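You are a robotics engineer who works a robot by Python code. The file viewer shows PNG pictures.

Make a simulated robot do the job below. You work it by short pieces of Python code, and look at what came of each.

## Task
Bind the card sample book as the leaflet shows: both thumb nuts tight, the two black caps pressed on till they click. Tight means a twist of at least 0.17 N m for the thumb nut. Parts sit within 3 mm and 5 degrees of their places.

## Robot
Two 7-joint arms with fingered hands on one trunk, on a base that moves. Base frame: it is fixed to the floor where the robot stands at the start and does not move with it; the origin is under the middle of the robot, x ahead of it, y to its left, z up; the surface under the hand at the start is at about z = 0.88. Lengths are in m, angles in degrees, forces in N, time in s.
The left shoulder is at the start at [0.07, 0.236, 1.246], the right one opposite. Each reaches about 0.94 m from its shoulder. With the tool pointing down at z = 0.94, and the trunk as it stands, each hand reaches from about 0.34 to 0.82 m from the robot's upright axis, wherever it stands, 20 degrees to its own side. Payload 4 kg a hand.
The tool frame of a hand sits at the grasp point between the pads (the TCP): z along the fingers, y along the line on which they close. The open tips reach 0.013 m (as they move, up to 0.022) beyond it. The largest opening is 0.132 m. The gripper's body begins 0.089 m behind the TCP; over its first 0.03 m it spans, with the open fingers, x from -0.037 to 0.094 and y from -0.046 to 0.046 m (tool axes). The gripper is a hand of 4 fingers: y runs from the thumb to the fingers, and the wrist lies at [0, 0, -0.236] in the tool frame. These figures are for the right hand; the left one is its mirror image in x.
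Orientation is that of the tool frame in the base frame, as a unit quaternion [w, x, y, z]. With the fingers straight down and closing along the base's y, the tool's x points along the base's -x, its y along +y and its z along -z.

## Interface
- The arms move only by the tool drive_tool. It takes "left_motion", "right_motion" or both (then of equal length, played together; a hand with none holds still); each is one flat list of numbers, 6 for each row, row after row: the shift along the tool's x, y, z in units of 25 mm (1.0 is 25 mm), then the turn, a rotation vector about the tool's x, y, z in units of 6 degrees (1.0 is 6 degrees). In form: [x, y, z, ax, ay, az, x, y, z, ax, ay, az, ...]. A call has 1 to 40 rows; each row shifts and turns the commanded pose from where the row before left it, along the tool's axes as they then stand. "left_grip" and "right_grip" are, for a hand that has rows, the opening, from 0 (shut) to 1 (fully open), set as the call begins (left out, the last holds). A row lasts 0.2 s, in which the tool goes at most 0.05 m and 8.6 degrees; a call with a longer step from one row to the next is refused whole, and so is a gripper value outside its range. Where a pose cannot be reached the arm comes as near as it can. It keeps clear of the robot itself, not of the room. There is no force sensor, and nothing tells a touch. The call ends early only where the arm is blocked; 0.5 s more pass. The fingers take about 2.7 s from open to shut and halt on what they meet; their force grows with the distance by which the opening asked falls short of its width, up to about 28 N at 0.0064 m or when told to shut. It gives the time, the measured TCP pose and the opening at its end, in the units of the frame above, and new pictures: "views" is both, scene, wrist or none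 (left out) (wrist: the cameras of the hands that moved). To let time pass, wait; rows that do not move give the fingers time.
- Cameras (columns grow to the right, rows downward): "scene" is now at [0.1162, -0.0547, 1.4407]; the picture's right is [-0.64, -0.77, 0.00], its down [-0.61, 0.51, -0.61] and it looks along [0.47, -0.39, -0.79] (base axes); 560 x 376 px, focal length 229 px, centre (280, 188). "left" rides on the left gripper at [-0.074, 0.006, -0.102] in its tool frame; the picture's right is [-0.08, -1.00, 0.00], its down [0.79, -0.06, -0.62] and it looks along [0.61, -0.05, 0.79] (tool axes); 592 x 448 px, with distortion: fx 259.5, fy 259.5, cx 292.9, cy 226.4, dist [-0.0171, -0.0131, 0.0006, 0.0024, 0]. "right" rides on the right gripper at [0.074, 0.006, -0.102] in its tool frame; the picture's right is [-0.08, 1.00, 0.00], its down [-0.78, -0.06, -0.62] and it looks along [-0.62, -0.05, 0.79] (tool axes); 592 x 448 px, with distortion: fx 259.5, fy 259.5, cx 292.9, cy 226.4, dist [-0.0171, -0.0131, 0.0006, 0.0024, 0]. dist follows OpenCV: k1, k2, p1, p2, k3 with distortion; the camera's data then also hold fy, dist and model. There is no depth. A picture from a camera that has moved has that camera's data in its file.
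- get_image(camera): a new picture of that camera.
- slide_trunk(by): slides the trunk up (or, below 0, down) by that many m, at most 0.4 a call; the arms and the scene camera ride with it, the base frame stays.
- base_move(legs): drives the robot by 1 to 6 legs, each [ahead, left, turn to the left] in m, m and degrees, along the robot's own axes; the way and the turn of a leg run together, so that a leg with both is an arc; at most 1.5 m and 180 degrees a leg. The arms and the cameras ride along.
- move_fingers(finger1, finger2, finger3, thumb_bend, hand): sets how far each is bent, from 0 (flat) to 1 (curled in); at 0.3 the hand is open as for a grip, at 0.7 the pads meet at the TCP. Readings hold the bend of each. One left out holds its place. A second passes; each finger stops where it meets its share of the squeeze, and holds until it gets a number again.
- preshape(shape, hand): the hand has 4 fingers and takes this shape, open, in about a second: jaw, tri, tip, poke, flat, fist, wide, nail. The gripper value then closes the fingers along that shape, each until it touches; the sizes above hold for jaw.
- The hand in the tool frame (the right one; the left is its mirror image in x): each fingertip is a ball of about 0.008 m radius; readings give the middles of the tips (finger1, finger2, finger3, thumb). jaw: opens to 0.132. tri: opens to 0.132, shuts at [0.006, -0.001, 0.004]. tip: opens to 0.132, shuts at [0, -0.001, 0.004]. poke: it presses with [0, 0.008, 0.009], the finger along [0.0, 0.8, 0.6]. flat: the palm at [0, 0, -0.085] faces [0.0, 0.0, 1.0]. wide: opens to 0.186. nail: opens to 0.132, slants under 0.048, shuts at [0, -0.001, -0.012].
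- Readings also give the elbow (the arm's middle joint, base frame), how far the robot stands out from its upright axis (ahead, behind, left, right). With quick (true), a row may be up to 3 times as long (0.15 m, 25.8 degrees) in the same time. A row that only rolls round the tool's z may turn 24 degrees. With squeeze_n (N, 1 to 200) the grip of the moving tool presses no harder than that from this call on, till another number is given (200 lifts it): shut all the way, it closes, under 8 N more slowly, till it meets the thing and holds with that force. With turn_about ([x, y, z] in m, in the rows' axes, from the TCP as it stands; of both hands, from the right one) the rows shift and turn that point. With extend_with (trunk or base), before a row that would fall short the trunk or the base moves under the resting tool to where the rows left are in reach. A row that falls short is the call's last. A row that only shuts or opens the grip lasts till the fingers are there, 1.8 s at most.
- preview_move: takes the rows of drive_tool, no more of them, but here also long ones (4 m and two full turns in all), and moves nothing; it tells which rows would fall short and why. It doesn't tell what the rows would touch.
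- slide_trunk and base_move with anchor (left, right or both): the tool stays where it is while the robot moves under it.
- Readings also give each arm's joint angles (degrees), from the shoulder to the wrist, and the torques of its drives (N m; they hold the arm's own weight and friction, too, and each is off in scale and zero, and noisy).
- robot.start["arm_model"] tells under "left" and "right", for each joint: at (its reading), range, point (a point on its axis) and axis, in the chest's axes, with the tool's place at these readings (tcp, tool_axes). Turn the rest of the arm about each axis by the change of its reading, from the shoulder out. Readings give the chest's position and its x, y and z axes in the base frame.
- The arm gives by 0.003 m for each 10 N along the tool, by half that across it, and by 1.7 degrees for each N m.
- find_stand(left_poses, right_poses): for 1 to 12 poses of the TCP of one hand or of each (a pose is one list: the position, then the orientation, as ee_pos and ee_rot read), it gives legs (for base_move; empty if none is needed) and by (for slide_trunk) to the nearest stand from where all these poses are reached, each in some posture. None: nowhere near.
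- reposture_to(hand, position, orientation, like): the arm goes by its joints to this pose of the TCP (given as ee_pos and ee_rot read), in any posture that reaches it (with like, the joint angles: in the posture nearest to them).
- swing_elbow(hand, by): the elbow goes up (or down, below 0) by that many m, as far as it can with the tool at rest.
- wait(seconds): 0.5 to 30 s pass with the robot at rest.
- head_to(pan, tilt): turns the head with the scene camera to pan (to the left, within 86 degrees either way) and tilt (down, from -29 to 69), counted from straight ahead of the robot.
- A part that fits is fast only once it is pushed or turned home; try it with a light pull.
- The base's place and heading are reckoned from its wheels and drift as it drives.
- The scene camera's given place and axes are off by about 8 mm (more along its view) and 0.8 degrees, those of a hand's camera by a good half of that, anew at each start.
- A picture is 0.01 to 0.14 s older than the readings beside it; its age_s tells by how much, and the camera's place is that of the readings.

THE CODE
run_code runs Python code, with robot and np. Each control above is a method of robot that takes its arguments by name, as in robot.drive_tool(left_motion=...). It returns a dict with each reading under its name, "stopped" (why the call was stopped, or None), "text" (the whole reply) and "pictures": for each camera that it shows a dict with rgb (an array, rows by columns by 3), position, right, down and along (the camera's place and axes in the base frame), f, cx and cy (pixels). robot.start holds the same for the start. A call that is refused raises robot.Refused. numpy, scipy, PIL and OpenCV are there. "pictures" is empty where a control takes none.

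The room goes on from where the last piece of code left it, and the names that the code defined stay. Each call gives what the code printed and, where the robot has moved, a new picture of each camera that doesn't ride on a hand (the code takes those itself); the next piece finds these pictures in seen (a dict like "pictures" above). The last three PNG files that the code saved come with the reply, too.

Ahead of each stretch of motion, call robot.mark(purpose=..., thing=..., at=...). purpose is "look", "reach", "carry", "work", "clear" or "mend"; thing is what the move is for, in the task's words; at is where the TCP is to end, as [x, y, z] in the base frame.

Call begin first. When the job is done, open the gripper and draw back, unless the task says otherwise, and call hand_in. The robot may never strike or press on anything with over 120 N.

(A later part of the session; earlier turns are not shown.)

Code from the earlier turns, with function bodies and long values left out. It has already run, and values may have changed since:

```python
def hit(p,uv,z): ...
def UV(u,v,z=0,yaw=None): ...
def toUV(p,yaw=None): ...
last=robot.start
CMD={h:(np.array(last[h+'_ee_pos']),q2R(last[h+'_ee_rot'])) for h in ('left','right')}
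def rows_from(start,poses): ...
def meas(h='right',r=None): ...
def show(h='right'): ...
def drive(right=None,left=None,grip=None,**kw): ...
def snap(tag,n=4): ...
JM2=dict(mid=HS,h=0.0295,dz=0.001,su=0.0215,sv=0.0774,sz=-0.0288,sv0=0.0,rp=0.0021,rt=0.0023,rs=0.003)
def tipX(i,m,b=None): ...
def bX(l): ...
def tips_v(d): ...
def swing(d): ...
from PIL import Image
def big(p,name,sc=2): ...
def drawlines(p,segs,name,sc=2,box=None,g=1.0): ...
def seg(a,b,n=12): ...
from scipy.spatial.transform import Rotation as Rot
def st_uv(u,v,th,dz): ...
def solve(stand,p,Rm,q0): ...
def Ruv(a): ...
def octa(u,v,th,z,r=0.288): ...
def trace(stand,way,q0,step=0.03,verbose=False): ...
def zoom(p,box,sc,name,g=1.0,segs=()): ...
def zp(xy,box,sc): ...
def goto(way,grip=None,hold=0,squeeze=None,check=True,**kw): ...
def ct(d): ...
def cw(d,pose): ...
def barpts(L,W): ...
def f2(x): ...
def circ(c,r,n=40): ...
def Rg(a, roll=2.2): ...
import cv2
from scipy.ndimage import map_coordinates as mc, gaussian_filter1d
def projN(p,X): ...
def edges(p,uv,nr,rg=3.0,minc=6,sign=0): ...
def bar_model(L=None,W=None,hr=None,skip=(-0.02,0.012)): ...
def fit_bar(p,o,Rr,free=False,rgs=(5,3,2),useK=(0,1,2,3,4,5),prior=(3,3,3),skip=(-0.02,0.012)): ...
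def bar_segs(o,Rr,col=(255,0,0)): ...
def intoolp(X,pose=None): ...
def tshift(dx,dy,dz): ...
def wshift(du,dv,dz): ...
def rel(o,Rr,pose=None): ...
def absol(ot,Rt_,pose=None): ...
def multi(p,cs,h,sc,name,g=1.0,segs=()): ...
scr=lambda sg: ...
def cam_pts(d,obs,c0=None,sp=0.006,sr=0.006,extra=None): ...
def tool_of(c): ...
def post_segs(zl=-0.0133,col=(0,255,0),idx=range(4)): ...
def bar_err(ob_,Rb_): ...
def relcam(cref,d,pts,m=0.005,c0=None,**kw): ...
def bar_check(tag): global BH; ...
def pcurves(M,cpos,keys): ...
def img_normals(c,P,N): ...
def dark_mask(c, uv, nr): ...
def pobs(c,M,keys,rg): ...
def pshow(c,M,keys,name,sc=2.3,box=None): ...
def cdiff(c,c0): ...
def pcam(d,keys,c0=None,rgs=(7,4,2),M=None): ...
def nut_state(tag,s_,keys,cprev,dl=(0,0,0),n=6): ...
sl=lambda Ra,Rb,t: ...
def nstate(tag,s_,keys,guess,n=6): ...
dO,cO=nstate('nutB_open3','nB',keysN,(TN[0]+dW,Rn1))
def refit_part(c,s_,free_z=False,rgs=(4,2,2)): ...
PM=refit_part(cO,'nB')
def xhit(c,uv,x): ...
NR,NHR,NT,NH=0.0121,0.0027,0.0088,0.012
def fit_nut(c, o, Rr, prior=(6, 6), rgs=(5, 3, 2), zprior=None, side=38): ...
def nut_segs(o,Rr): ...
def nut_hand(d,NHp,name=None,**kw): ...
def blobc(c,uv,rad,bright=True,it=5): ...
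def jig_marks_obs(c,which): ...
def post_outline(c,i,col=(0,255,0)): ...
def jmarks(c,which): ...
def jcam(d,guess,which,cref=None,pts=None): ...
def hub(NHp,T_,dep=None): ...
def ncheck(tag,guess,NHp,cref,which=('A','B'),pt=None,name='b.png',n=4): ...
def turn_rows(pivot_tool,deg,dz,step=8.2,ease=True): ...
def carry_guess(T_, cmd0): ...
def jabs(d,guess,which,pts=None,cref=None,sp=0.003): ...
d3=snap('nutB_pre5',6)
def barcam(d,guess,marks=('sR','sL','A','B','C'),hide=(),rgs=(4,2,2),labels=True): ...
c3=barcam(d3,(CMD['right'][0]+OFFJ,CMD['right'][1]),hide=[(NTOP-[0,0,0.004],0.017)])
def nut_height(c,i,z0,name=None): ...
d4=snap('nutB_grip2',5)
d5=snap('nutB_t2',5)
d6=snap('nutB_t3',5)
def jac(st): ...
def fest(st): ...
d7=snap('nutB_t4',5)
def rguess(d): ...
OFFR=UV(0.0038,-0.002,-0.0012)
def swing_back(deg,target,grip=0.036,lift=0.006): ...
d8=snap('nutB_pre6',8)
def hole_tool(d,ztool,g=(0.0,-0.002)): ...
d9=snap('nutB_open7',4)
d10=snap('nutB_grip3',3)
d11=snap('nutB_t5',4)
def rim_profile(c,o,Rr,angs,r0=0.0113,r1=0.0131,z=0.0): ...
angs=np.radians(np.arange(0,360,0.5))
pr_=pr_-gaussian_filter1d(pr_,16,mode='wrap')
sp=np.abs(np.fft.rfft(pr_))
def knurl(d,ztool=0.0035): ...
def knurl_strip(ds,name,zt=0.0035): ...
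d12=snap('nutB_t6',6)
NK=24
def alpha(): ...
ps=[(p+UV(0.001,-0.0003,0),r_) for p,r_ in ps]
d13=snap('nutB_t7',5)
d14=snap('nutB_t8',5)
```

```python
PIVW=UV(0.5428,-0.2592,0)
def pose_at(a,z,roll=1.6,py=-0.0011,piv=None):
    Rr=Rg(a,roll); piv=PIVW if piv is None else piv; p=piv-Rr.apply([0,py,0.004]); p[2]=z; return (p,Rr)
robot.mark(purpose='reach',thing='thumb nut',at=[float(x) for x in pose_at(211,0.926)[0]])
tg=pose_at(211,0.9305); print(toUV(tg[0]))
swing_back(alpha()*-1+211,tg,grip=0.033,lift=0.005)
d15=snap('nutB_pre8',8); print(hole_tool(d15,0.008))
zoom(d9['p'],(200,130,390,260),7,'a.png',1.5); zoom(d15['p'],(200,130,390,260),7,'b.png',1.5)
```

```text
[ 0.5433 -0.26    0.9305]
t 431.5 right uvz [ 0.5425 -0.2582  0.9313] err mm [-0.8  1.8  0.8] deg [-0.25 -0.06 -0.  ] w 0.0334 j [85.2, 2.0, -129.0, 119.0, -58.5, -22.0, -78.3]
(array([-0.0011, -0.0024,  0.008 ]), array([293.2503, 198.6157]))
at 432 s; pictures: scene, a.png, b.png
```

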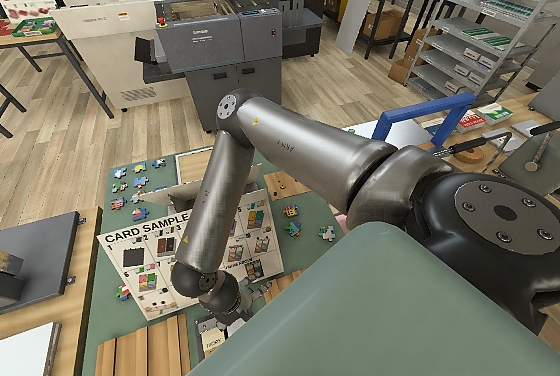

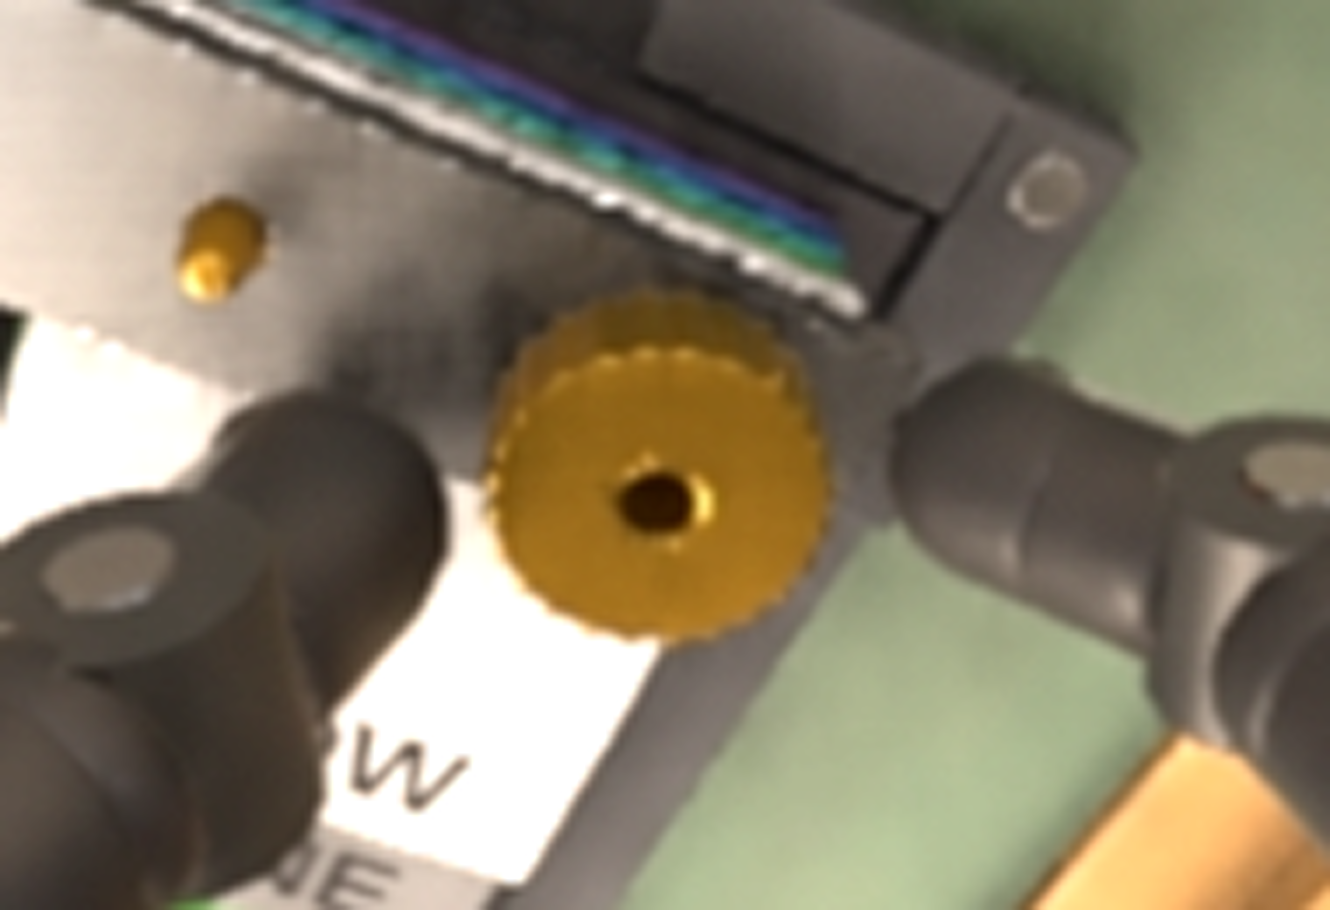

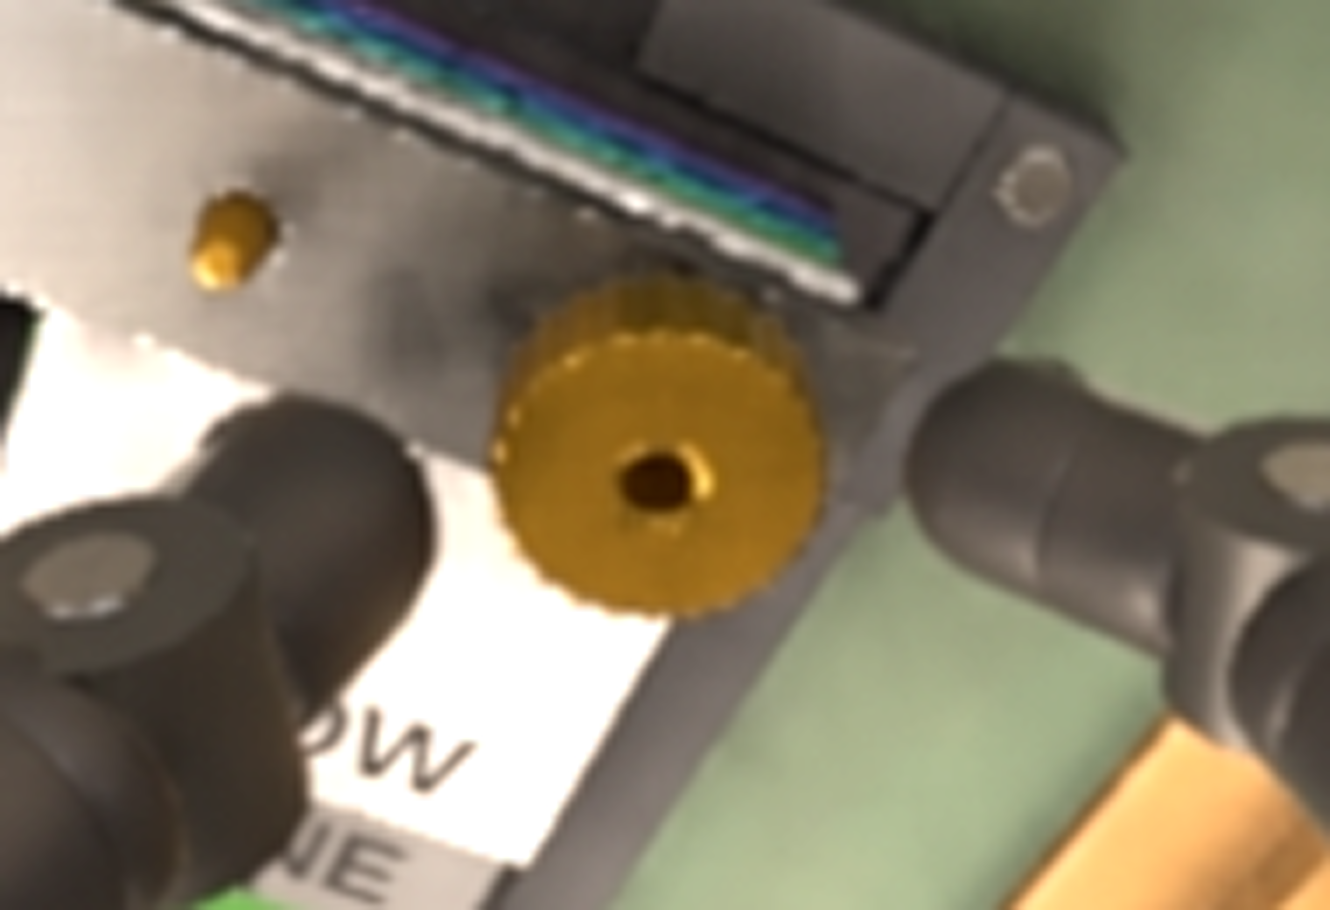

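```python
def regrip(z,zt,a=211,sq=11,piv=None,xc=0.0):
    tg=pose_at(a,z,piv=piv); p0,Rc=CMD['right']; tg=(tg[0]+tg[1].apply([xc,0,0]),tg[1])
    drive([(p0+(tg[0]-p0)*b,sl(Rc,tg[1],b)) for b in (0.5,1)])
    drive([CMD['right']],None,0.0,squeeze_n=sq); show()
    d=snap('nut_grip',3); print(hole_tool(d,zt),last['right_joint torques'],fest(last)); return d
def stroke(deg,z1,piv=None,test=True,zt=0.0035,roll=1.6):
    a0=alpha()%360; a0=a0-360 if a0>270 else a0; z0=CMD['right'][0][2]; dd=deg-(7 if test else 0)
    n=int(np.ceil(dd/8.2))+1; w=np.ones(n); w[0]=w[-1]=0.5; ts=np.cumsum(w)/w.sum()
    ps=[pose_at(a0-dd*t,z0+(z1-z0)*t,roll=roll,piv=piv) for t in ts]
    t=robot.preview_move(right_motion=rows_from(CMD['right'],ps))['text']; assert 'every row' in t,t
    drive(ps); show(); print(last['right_joint torques'],fest(last).round(1)); da=snap('nut_turn',5)
    if not test: return da
    drive([pose_at(a0-deg,z1,roll=roll,piv=piv)]); print(last['right_joint torques'],fest(last).round(1),round(alpha())); db=snap('nut_test',5)
    for d in (da,db): print(knurl(d,zt),hole_tool(d,zt)[1].round(1))
    knurl_strip([da,db],'a.png',zt); zoom(db['p'],(200,130,400,260),6,'b.png',1.4); return db
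d16=regrip(0.9260,0.0035,xc=-0.0004)
robot.mark(purpose='work',thing='thumb nut',at=[float(x) for x in CMD['right'][0]])
d17=stroke(125,0.9256)
```

```text
t 433.8 right uvz [ 0.5415 -0.259   0.9261] err mm [-1.5  1.3  0.1] deg [-0.19  0.09 -0.12] w 0.0205 j [84.6, 1.9, -129.4, 118.4, -58.1, -22.4, -78.7]
(array([-0.0009, -0.0026,  0.0035]), array([292.6245, 203.0141])) [16.65, -1.52, 6.35, 4.38, -0.45, 0.11, 0.08] [ 1.1686 -0.9987 -1.0596]
t 437.4 right uvz [ 0.5409 -0.2575  0.9257] err mm [-0.9  1.8  0.1] deg [0.04 0.03 0.24] w 0.0205 j [72.6, 12.7, -116.1, 117.2, -69.6, -27.3, 29.7]
[17.37, -2.17, 7.68, 4.45, -0.02, -0.48, 0.15] [1.9 1.2 0.4]
[17.72, -2.25, 7.62, 4.63, -0.19, -0.33, 0.16] [1.8 0.4 1.7] 86
[(-3.6, 1.9), (4.0, 2.6), (-0.1, 1.0), (-5.0, 0.4)] [294.9 202.8]
[(-3.6, 2.8), (4.3, 1.3), (-0.6, 1.0), (-5.0, 0.5)] [295.1 202.6]
at 438 s; pictures: scene, a.png, b.png
```

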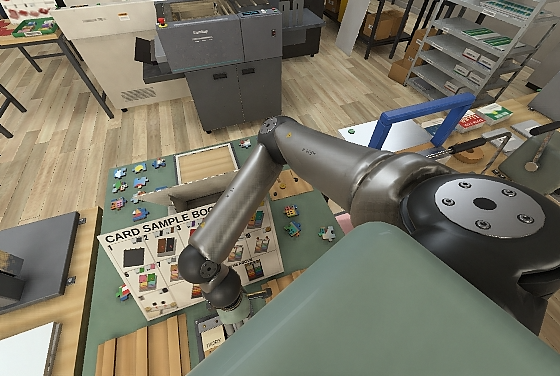

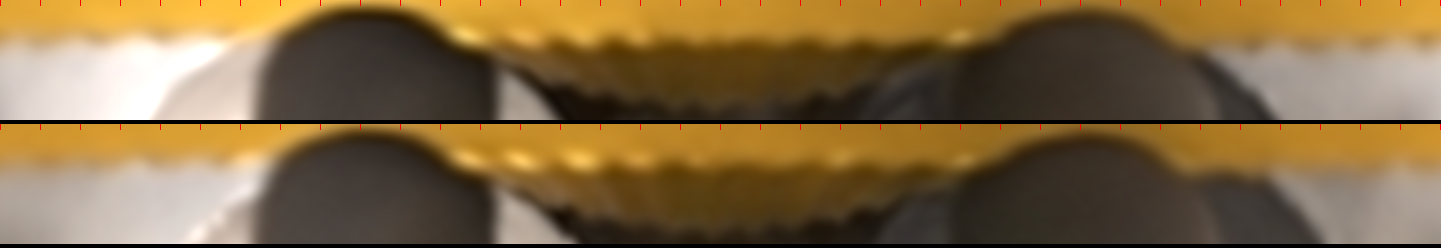

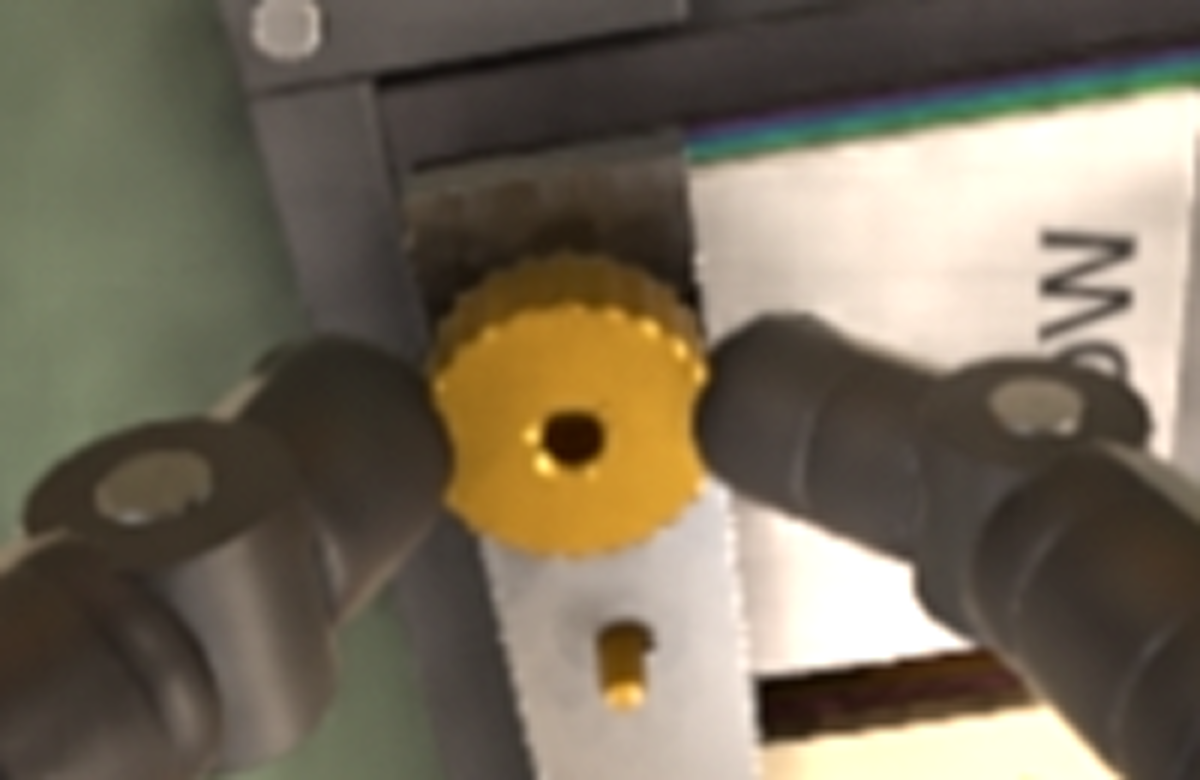

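```python
d18=stroke(119,0.9254)
```

```text
t 441.7 right uvz [ 0.5424 -0.2561  0.9253] err mm [-0.8  2.2 -0.1] deg [-0.22  0.32  0.19] w 0.0207 j [70.9, 13.2, -115.0, 118.2, -71.6, -31.4, 149.8]
[17.42, -1.93, 7.83, 4.93, 0.0, -0.6, 0.09] [2.  1.4 1.4]
[17.58, -1.84, 8.04, 4.1, -0.34, -0.66, 0.15] [3.1 0.8 1.6] -33
[(0.2, 5.5), (-1.8, 1.3), (0.3, 3.8), (2.6, 2.4)] [293.7 201.7]
[(0.5, 6.0), (-1.4, 1.1), (0.7, 3.1), (2.8, 2.5)] [293.5 201.4]
at 442 s; pictures: scene, a.png, b.png
```

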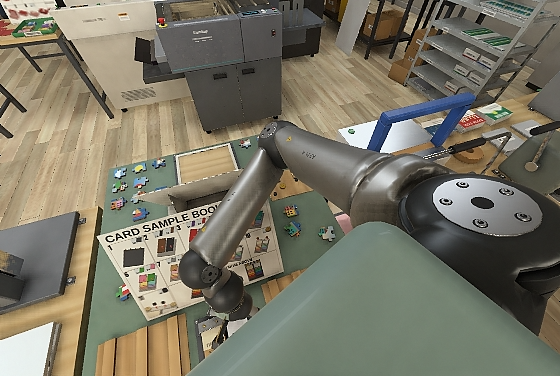

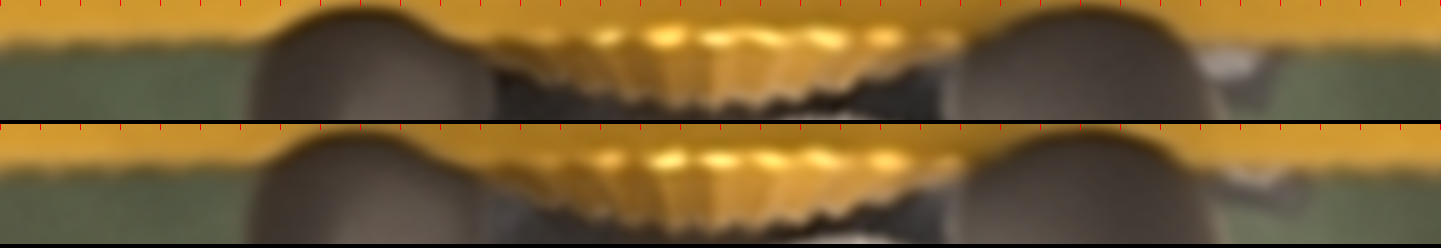

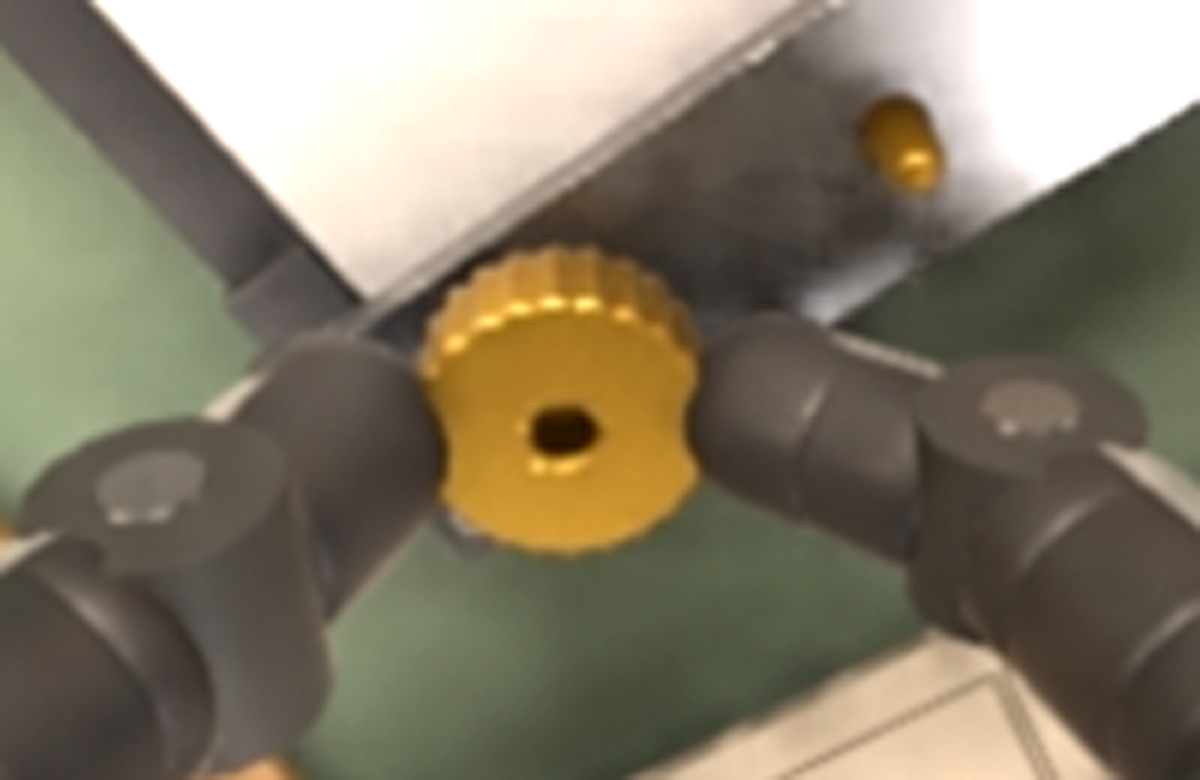

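```python
robot.mark(purpose='reach',thing='thumb nut',at=[float(x) for x in pose_at(211,0.9255)[0]])
swing_back(211+33,pose_at(211,0.9305),grip=0.033,lift=0.005)
d19=snap('nutB_pre9',10)
def tipfind(c,i,cref,uvref,h=0.0042):
    # match an orthographic patch of the tip between two views
    X=tipX(i,JM2); Xr=hit(cref,uvref,X[2]); g=np.arange(-h,h+1e-9,0.00015); G=np.arange(-h-0.003,h+0.003+1e-9,0.00015)
    def pt(cc,X_,g_):
        xx,yy=np.meshgrid(g_,g_); uv=projN(cc,np.c_[X_[0]+xx.ravel(),X_[1]+yy.ravel(),np.full(xx.size,X_[2])]); im=np.asarray(cc['rgb'],float)
        v=np.stack([mc(im[...,k],[uv[:,1],uv[:,0]],order=3,mode='nearest') for k in range(3)],-1); y=(v[:,0]-v[:,2])/(v.sum(1)+30); return y.reshape(xx.shape).astype(np.float32)
    r=cv2.matchTemplate(pt(c,X,G),pt(cref,Xr,g),cv2.TM_CCOEFF_NORMED); j,k=np.unravel_index(r.argmax(),r.shape)
    off=np.array([k,j])*0.00015-0.003; return projN(c,X+np.r_[off,0])[0],r.max()
def height_by_tips(d,guess,i_n=3,cref=None):
    cref=cref or c3; c=cw(d,guess); idx=[i for i in range(4) if i!=i_n]
    for it in range(2):
        ob=[(tipX(i,JM2),tipfind(c,i,cref,projN(cref,tipX(i,JM2))[0])[0],1/0.1) for i in idx]
        c,x,rs=cam_pts(d,ob,c0=cw(d,guess),sp=0.002,sr=0.006)
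    t=tipX(i_n,JM2); uv=blobc(c,projN(c,t+[0,0,0.004])[0],4.3); zs=np.linspace(-0.003,0.010,261)
    dd=np.linalg.norm(projN(c,t+np.outer(zs,[0,0,1]))-uv,axis=1); print(d['tag'],'nut top over tip %.2f (miss %.2f)'%(zs[dd.argmin()]*1000,dd.min()),rs.round(2).ravel()); return c
for d,a in [(d3,198),(d8,198),(d9,211),(d15,211),(d19,211)]:
    height_by_tips(d,(np.array(d['st']['right_ee_pos'])+OFFR,Rg(a,1.6)))
zoom(d15['p'],(200,130,390,260),7,'a.png',1.5); zoom(d19['p'],(200,130,390,260),7,'b.png',1.5)
```

```text
t 446.4 right uvz [ 0.5441 -0.259   0.9313] err mm [0.8 1.  0.8] deg [-0.25 -0.06 -0.  ] w 0.0349 j [86.6, 1.1, -130.4, 119.4, -56.7, -21.5, -77.8]
nutB_pre5 nut top over tip 5.15 (miss 0.82) [ 0.    0.01 -0.01 -0.    0.01 -0.  ]
nutB_pre6 nut top over tip 4.70 (miss 0.72) [-0.01 -0.05  0.03  0.1  -0.01 -0.03]
nutB_open7 nut top over tip 4.55 (miss 0.61) [-0.02 -0.01  0.03  0.01 -0.02 -0.  ]
nutB_pre8 nut top over tip 4.15 (miss 0.78) [-0.04  0.02  0.13 -0.08 -0.05  0.05]
nutB_pre9 nut top over tip 3.50 (miss 0.68) [-0.04  0.03  0.14 -0.07 -0.05  0.04]
at 446 s; pictures: scene, a.png, b.png
```

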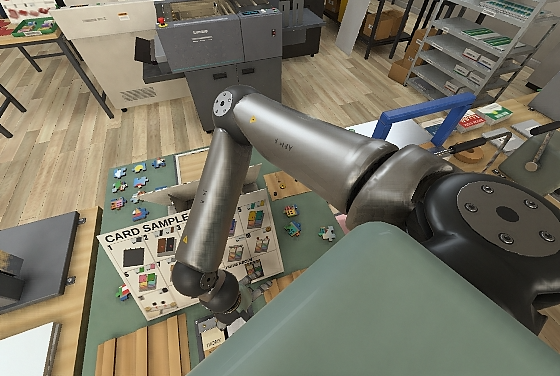

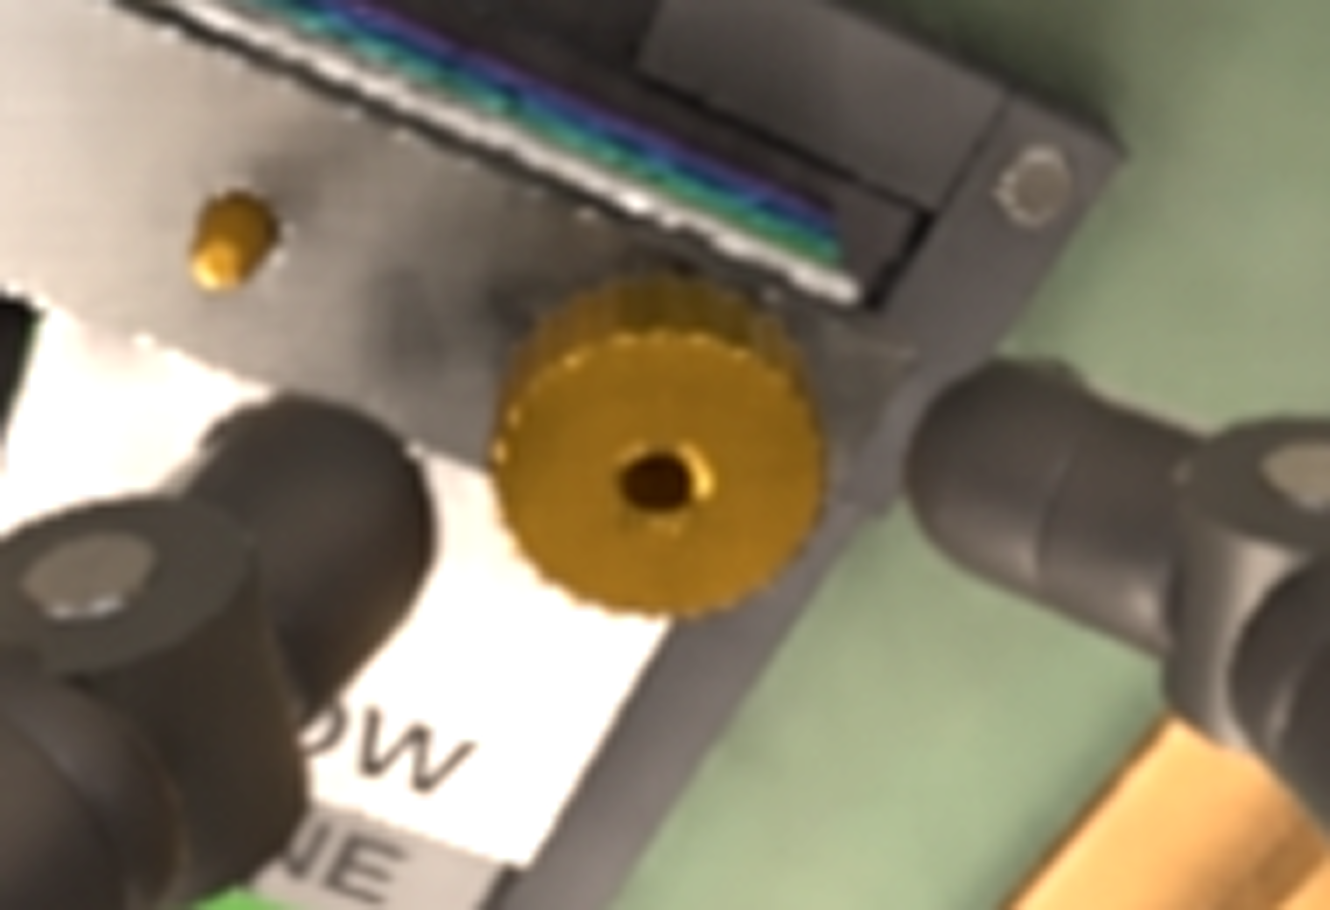

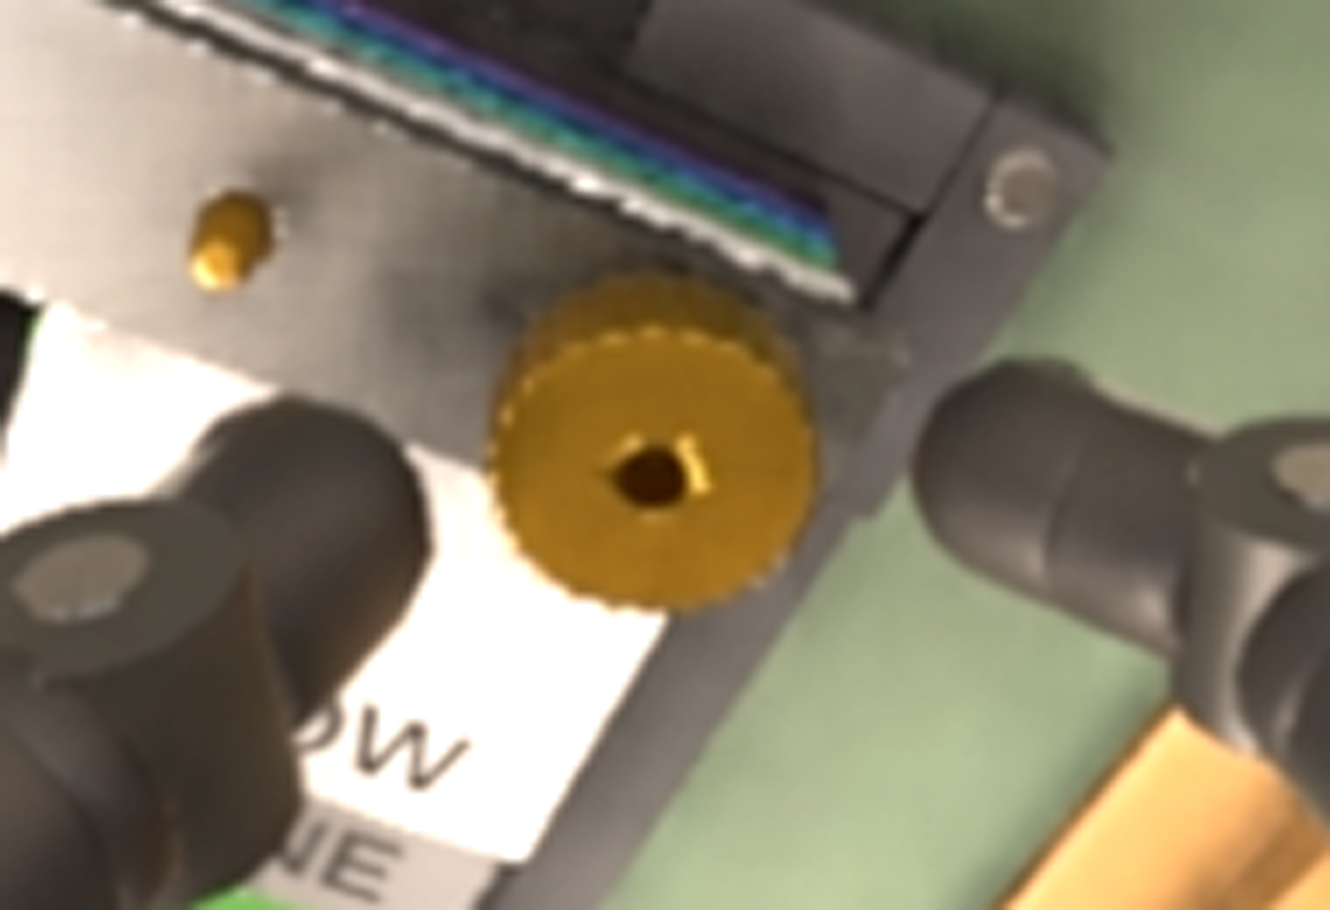

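```python
import inspect
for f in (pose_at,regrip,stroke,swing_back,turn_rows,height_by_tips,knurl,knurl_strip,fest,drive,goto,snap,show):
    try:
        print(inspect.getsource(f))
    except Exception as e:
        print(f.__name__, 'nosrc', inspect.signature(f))
show(last)
```

```text
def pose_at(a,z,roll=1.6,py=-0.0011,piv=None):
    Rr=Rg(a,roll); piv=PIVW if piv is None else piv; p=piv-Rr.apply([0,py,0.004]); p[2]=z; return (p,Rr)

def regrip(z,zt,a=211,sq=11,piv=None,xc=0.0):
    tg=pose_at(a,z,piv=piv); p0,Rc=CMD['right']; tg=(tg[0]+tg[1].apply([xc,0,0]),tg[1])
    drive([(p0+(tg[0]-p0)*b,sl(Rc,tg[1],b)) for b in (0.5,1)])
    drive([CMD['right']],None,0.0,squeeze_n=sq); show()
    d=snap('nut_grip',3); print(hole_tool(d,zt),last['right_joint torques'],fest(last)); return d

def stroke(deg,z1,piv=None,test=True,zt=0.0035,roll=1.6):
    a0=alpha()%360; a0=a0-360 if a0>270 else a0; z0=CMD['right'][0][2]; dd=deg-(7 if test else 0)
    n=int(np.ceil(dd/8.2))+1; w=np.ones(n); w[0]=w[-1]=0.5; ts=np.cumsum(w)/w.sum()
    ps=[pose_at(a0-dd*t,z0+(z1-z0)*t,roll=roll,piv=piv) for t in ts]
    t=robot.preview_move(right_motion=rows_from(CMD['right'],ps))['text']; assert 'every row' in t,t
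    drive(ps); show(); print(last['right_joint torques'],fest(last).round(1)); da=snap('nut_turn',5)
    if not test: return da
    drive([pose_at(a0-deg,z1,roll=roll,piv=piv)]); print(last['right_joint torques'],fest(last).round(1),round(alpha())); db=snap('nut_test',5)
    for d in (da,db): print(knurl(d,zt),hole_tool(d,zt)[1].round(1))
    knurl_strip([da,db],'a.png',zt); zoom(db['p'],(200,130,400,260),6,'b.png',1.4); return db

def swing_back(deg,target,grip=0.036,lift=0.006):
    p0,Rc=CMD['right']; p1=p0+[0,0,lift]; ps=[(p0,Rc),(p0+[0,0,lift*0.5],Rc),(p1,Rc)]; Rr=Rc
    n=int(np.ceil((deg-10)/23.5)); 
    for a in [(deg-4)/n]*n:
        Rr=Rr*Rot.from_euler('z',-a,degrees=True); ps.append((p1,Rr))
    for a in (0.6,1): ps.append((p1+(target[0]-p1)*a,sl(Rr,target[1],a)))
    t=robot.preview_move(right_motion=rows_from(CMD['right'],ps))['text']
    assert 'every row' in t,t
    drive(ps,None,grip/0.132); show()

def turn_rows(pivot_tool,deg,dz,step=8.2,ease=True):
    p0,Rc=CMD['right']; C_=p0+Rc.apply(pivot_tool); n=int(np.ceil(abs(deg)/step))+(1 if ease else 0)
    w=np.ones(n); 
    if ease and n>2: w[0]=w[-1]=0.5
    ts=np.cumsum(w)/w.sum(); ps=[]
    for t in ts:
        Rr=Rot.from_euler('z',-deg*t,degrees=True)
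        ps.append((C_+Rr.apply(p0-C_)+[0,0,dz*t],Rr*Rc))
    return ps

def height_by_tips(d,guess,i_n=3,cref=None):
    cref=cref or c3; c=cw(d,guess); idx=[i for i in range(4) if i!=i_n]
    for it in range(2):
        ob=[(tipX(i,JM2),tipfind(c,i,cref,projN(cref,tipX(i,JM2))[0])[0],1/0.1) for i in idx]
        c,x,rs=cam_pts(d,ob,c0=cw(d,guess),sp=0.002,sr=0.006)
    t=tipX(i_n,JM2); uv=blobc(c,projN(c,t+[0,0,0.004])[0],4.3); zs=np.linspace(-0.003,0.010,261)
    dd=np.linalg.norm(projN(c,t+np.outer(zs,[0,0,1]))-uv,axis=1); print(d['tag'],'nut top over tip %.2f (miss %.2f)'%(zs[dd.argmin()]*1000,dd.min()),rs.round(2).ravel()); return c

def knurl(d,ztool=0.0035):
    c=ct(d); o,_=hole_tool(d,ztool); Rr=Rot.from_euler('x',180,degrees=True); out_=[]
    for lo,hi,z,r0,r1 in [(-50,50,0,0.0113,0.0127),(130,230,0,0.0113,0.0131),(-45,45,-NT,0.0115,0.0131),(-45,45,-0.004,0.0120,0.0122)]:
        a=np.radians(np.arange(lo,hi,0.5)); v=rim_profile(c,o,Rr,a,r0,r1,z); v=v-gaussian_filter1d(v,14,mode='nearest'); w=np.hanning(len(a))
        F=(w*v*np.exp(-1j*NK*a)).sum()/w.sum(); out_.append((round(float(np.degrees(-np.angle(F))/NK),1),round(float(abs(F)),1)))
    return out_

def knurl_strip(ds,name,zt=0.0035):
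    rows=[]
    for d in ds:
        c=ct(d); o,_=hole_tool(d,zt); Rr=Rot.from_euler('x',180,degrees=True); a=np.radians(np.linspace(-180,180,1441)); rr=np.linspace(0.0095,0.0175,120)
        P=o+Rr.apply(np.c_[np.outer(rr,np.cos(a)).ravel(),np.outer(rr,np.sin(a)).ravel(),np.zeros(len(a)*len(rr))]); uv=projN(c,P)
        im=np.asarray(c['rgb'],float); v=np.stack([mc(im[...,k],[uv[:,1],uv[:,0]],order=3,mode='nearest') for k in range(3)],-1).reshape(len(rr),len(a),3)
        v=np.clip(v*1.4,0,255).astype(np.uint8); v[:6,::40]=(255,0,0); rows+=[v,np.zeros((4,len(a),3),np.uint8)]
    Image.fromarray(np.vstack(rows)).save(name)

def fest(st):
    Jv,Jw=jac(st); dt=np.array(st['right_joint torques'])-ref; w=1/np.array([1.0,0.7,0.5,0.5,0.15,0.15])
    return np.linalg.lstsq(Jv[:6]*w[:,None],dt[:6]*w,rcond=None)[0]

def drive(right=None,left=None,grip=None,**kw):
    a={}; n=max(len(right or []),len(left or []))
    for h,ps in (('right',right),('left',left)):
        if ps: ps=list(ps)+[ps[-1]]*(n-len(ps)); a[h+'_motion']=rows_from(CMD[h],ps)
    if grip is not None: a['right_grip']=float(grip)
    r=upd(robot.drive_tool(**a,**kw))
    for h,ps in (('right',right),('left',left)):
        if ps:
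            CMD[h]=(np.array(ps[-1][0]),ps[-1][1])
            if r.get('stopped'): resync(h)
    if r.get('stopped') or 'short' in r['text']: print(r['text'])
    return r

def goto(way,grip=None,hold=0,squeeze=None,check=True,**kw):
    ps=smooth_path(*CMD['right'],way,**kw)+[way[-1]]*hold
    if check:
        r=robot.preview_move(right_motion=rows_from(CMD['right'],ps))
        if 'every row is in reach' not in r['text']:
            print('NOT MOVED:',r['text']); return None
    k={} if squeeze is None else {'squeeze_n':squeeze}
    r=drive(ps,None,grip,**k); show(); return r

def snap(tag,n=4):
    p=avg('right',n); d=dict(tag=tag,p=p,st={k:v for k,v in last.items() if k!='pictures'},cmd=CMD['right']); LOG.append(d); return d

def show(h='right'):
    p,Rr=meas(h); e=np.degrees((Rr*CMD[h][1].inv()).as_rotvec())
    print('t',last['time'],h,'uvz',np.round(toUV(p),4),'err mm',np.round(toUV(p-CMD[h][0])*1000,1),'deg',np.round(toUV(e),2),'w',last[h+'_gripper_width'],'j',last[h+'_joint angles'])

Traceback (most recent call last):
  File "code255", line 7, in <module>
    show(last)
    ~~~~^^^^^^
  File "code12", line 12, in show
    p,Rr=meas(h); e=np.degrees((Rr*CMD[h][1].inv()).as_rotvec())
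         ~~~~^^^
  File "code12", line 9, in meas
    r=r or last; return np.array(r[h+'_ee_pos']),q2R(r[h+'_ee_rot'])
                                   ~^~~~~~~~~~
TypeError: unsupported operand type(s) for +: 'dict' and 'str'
at 446 s; pictures: none, as the robot has not moved
```

```python
show()
robot.mark(purpose='work',thing='thumb nut',at=[float(x) for x in pose_at(211,0.9253)[0]])
d=regrip(0.9253,0.0035,sq=12,xc=-0.0004)
zoom(d['p'],(200,130,400,260),6,'b.png',1.4)
```

```text
t 446.4 right uvz [ 0.5441 -0.259   0.9313] err mm [0.8 1.  0.8] deg [-0.25 -0.06 -0.  ] w 0.0349 j [86.6, 1.1, -130.4, 119.4, -56.7, -21.5, -77.8]
t 448.6 right uvz [ 0.5418 -0.2601  0.9265] err mm [-1.1  0.1  1.2] deg [-0.36 -0.1  -0.  ] w 0.0222 j [85.9, 1.0, -130.9, 118.7, -56.3, -21.9, -78.3]
(array([-0.0005, -0.0033,  0.0035]), array([291.2089, 202.3488])) [16.58, -2.2, 6.54, 3.84, -0.26, 0.04, 0.1] [ 1.076  -0.1636 -2.4682]
at 449 s; pictures: scene, b.png
```

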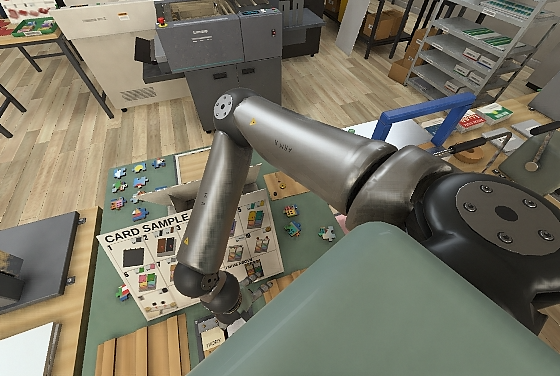

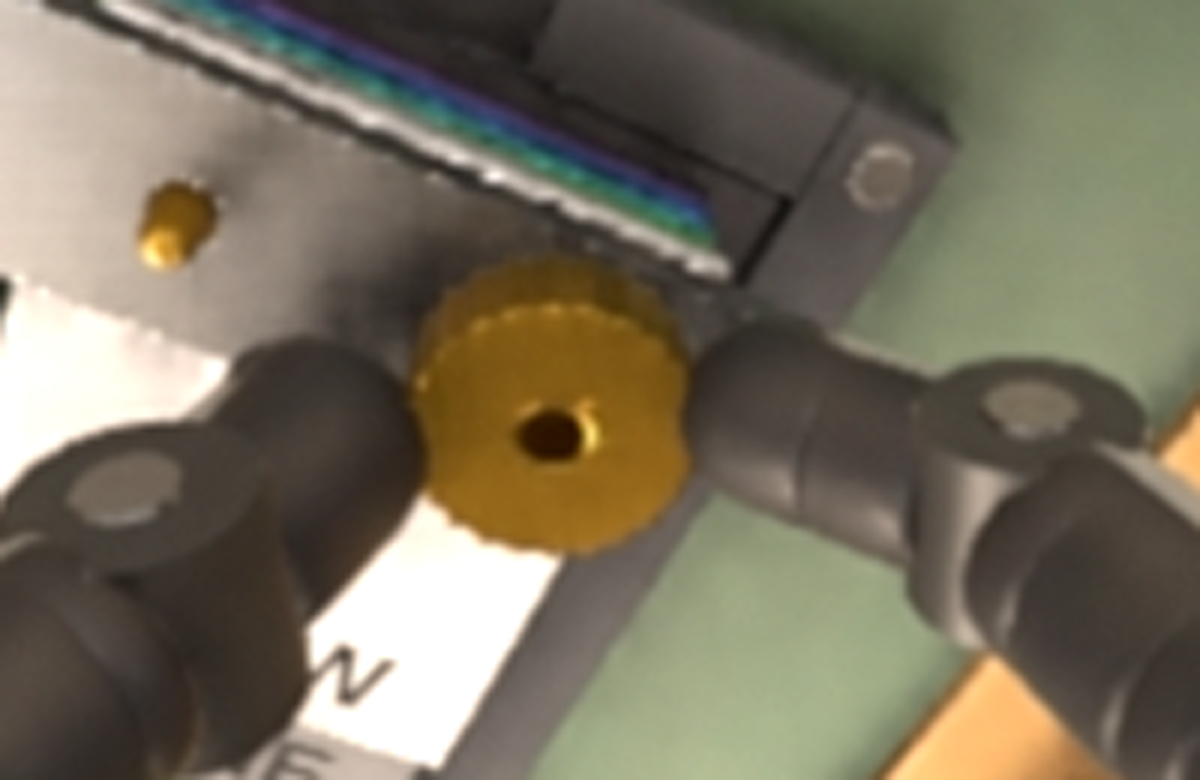

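```python
d=stroke(125,0.9251)
```

```text
t 452.1 right uvz [ 0.541  -0.2591  0.9257] err mm [-0.8  0.2  0.6] deg [-0.43 -0.19  0.08] w 0.0202 j [74.4, 11.5, -118.1, 117.4, -68.2, -26.4, 31.1]
[16.14, -2.01, 6.44, 4.2, -0.79, -0.02, 0.09] [ 1.8 -1.7 -0.3]
[16.98, -2.24, 6.85, 4.18, -0.34, -0.03, 0.09] [ 1.2 -0.4 -0.5] 86
[(-2.1, 2.4), (5.0, 2.7), (-2.4, 0.5), (-3.5, 0.4)] [295.2 203. ]
[(-2.6, 2.7), (4.9, 1.0), (0.0, 0.9), (-4.0, 0.4)] [295.5 203.2]
at 453 s; pictures: scene, a.png, b.png
```

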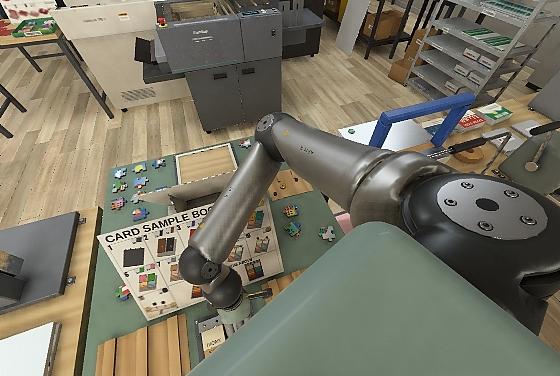

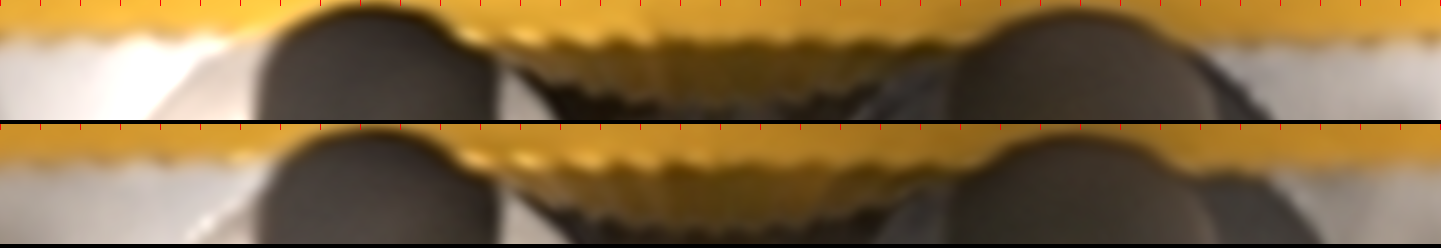

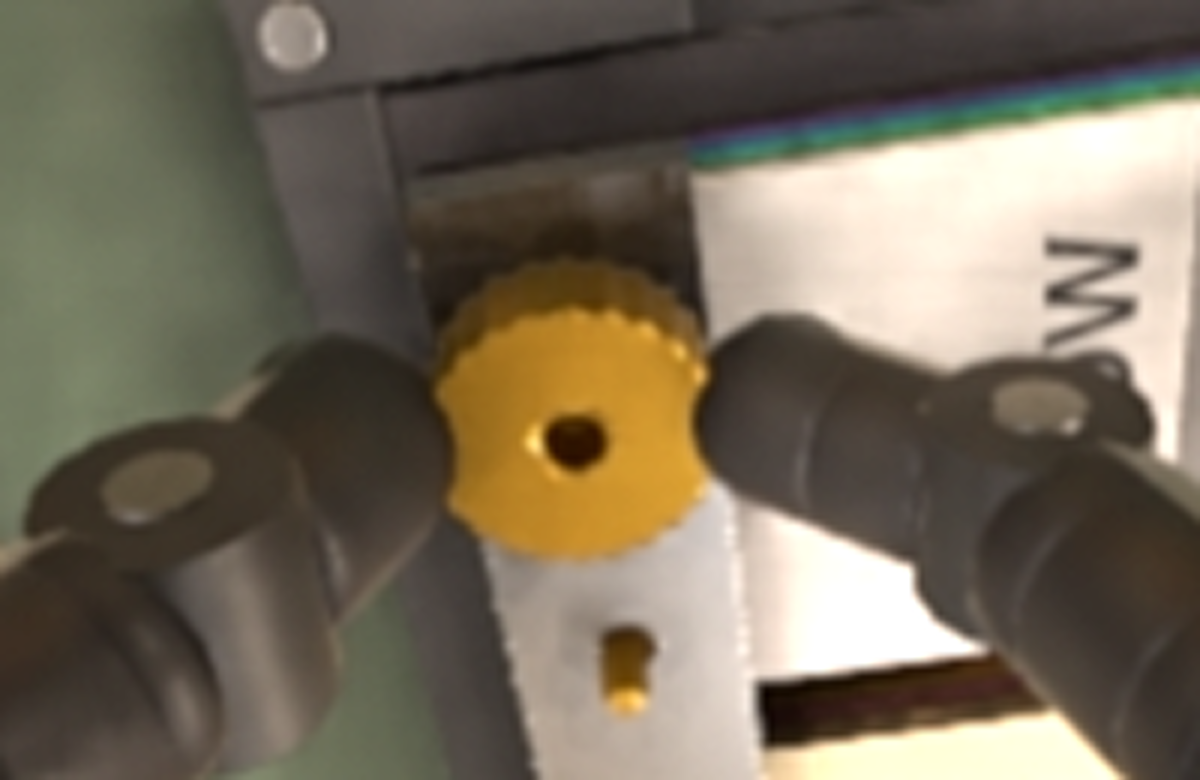

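```python
d=stroke(119,0.9248)
```

```text
t 456.2 right uvz [ 0.5411 -0.2569  0.9264] err mm [-2.1  1.4  1.6] deg [-0.6   0.03 -0.43] w 0.0202 j [70.5, 13.1, -114.8, 117.8, -72.1, -31.6, 150.3]
[18.73, -1.72, 7.67, 3.79, -0.44, -0.81, 0.12] [3.9 0.8 1. ]
[17.73, -2.11, 7.79, 3.91, -0.61, -0.69, 0.14] [3.6 0.1 1.8] -33
[(1.1, 6.7), (-0.5, 1.5), (2.0, 3.1), (3.7, 2.9)] [293.5 200.3]
[(1.6, 7.0), (-0.2, 0.8), (1.6, 3.4), (3.8, 2.8)] [293.5 200.2]
at 457 s; pictures: scene, a.png, b.png
```

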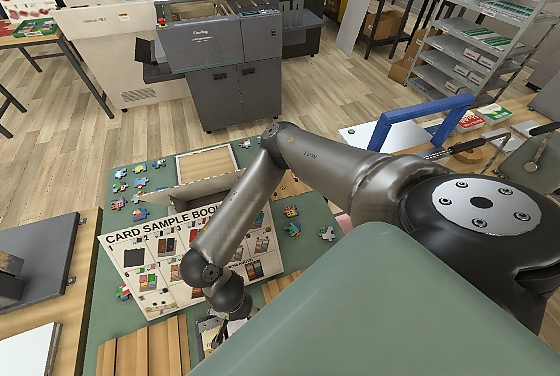

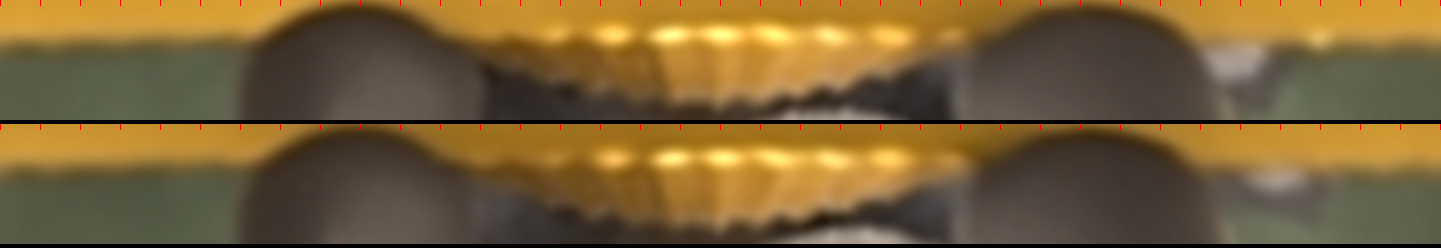

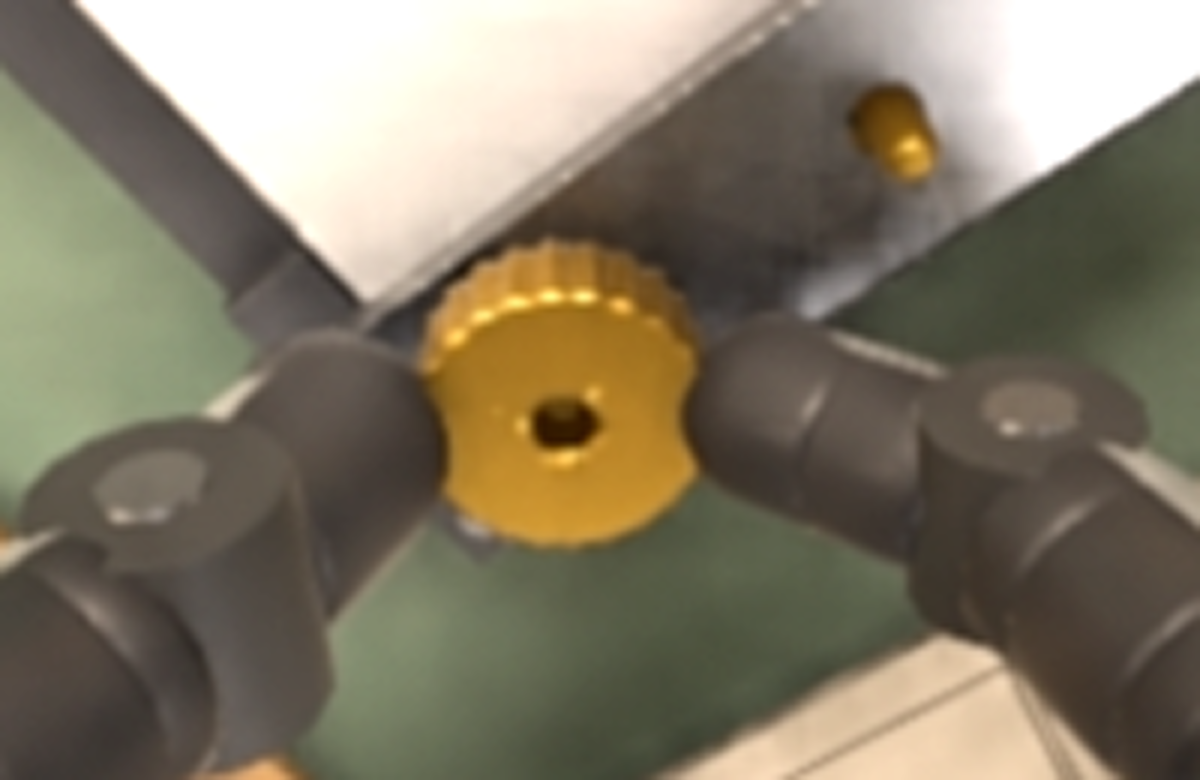

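```python
swing_back(244,pose_at(211,0.9305),grip=0.033,lift=0.005)
d=snap('nut_open',4); p_,R_=meas('right')
c=height_by_tips(d,(p_+OFFR,Rg(211,1.6)))
zoom(d['p'],(200,100,400,240),6,'b.png',1.4)
```

```text
t 460.9 right uvz [ 0.5417 -0.2587  0.9309] err mm [-1.6  1.3  0.4] deg [-0.25 -0.06  0.34] w 0.0334 j [86.4, 0.8, -130.8, 119.1, -56.4, -21.7, -78.0]
nut_open nut top over tip 2.85 (miss 0.67) [-0.    0.   -0.   -0.    0.01 -0.  ]
at 461 s; pictures: scene, b.png
```

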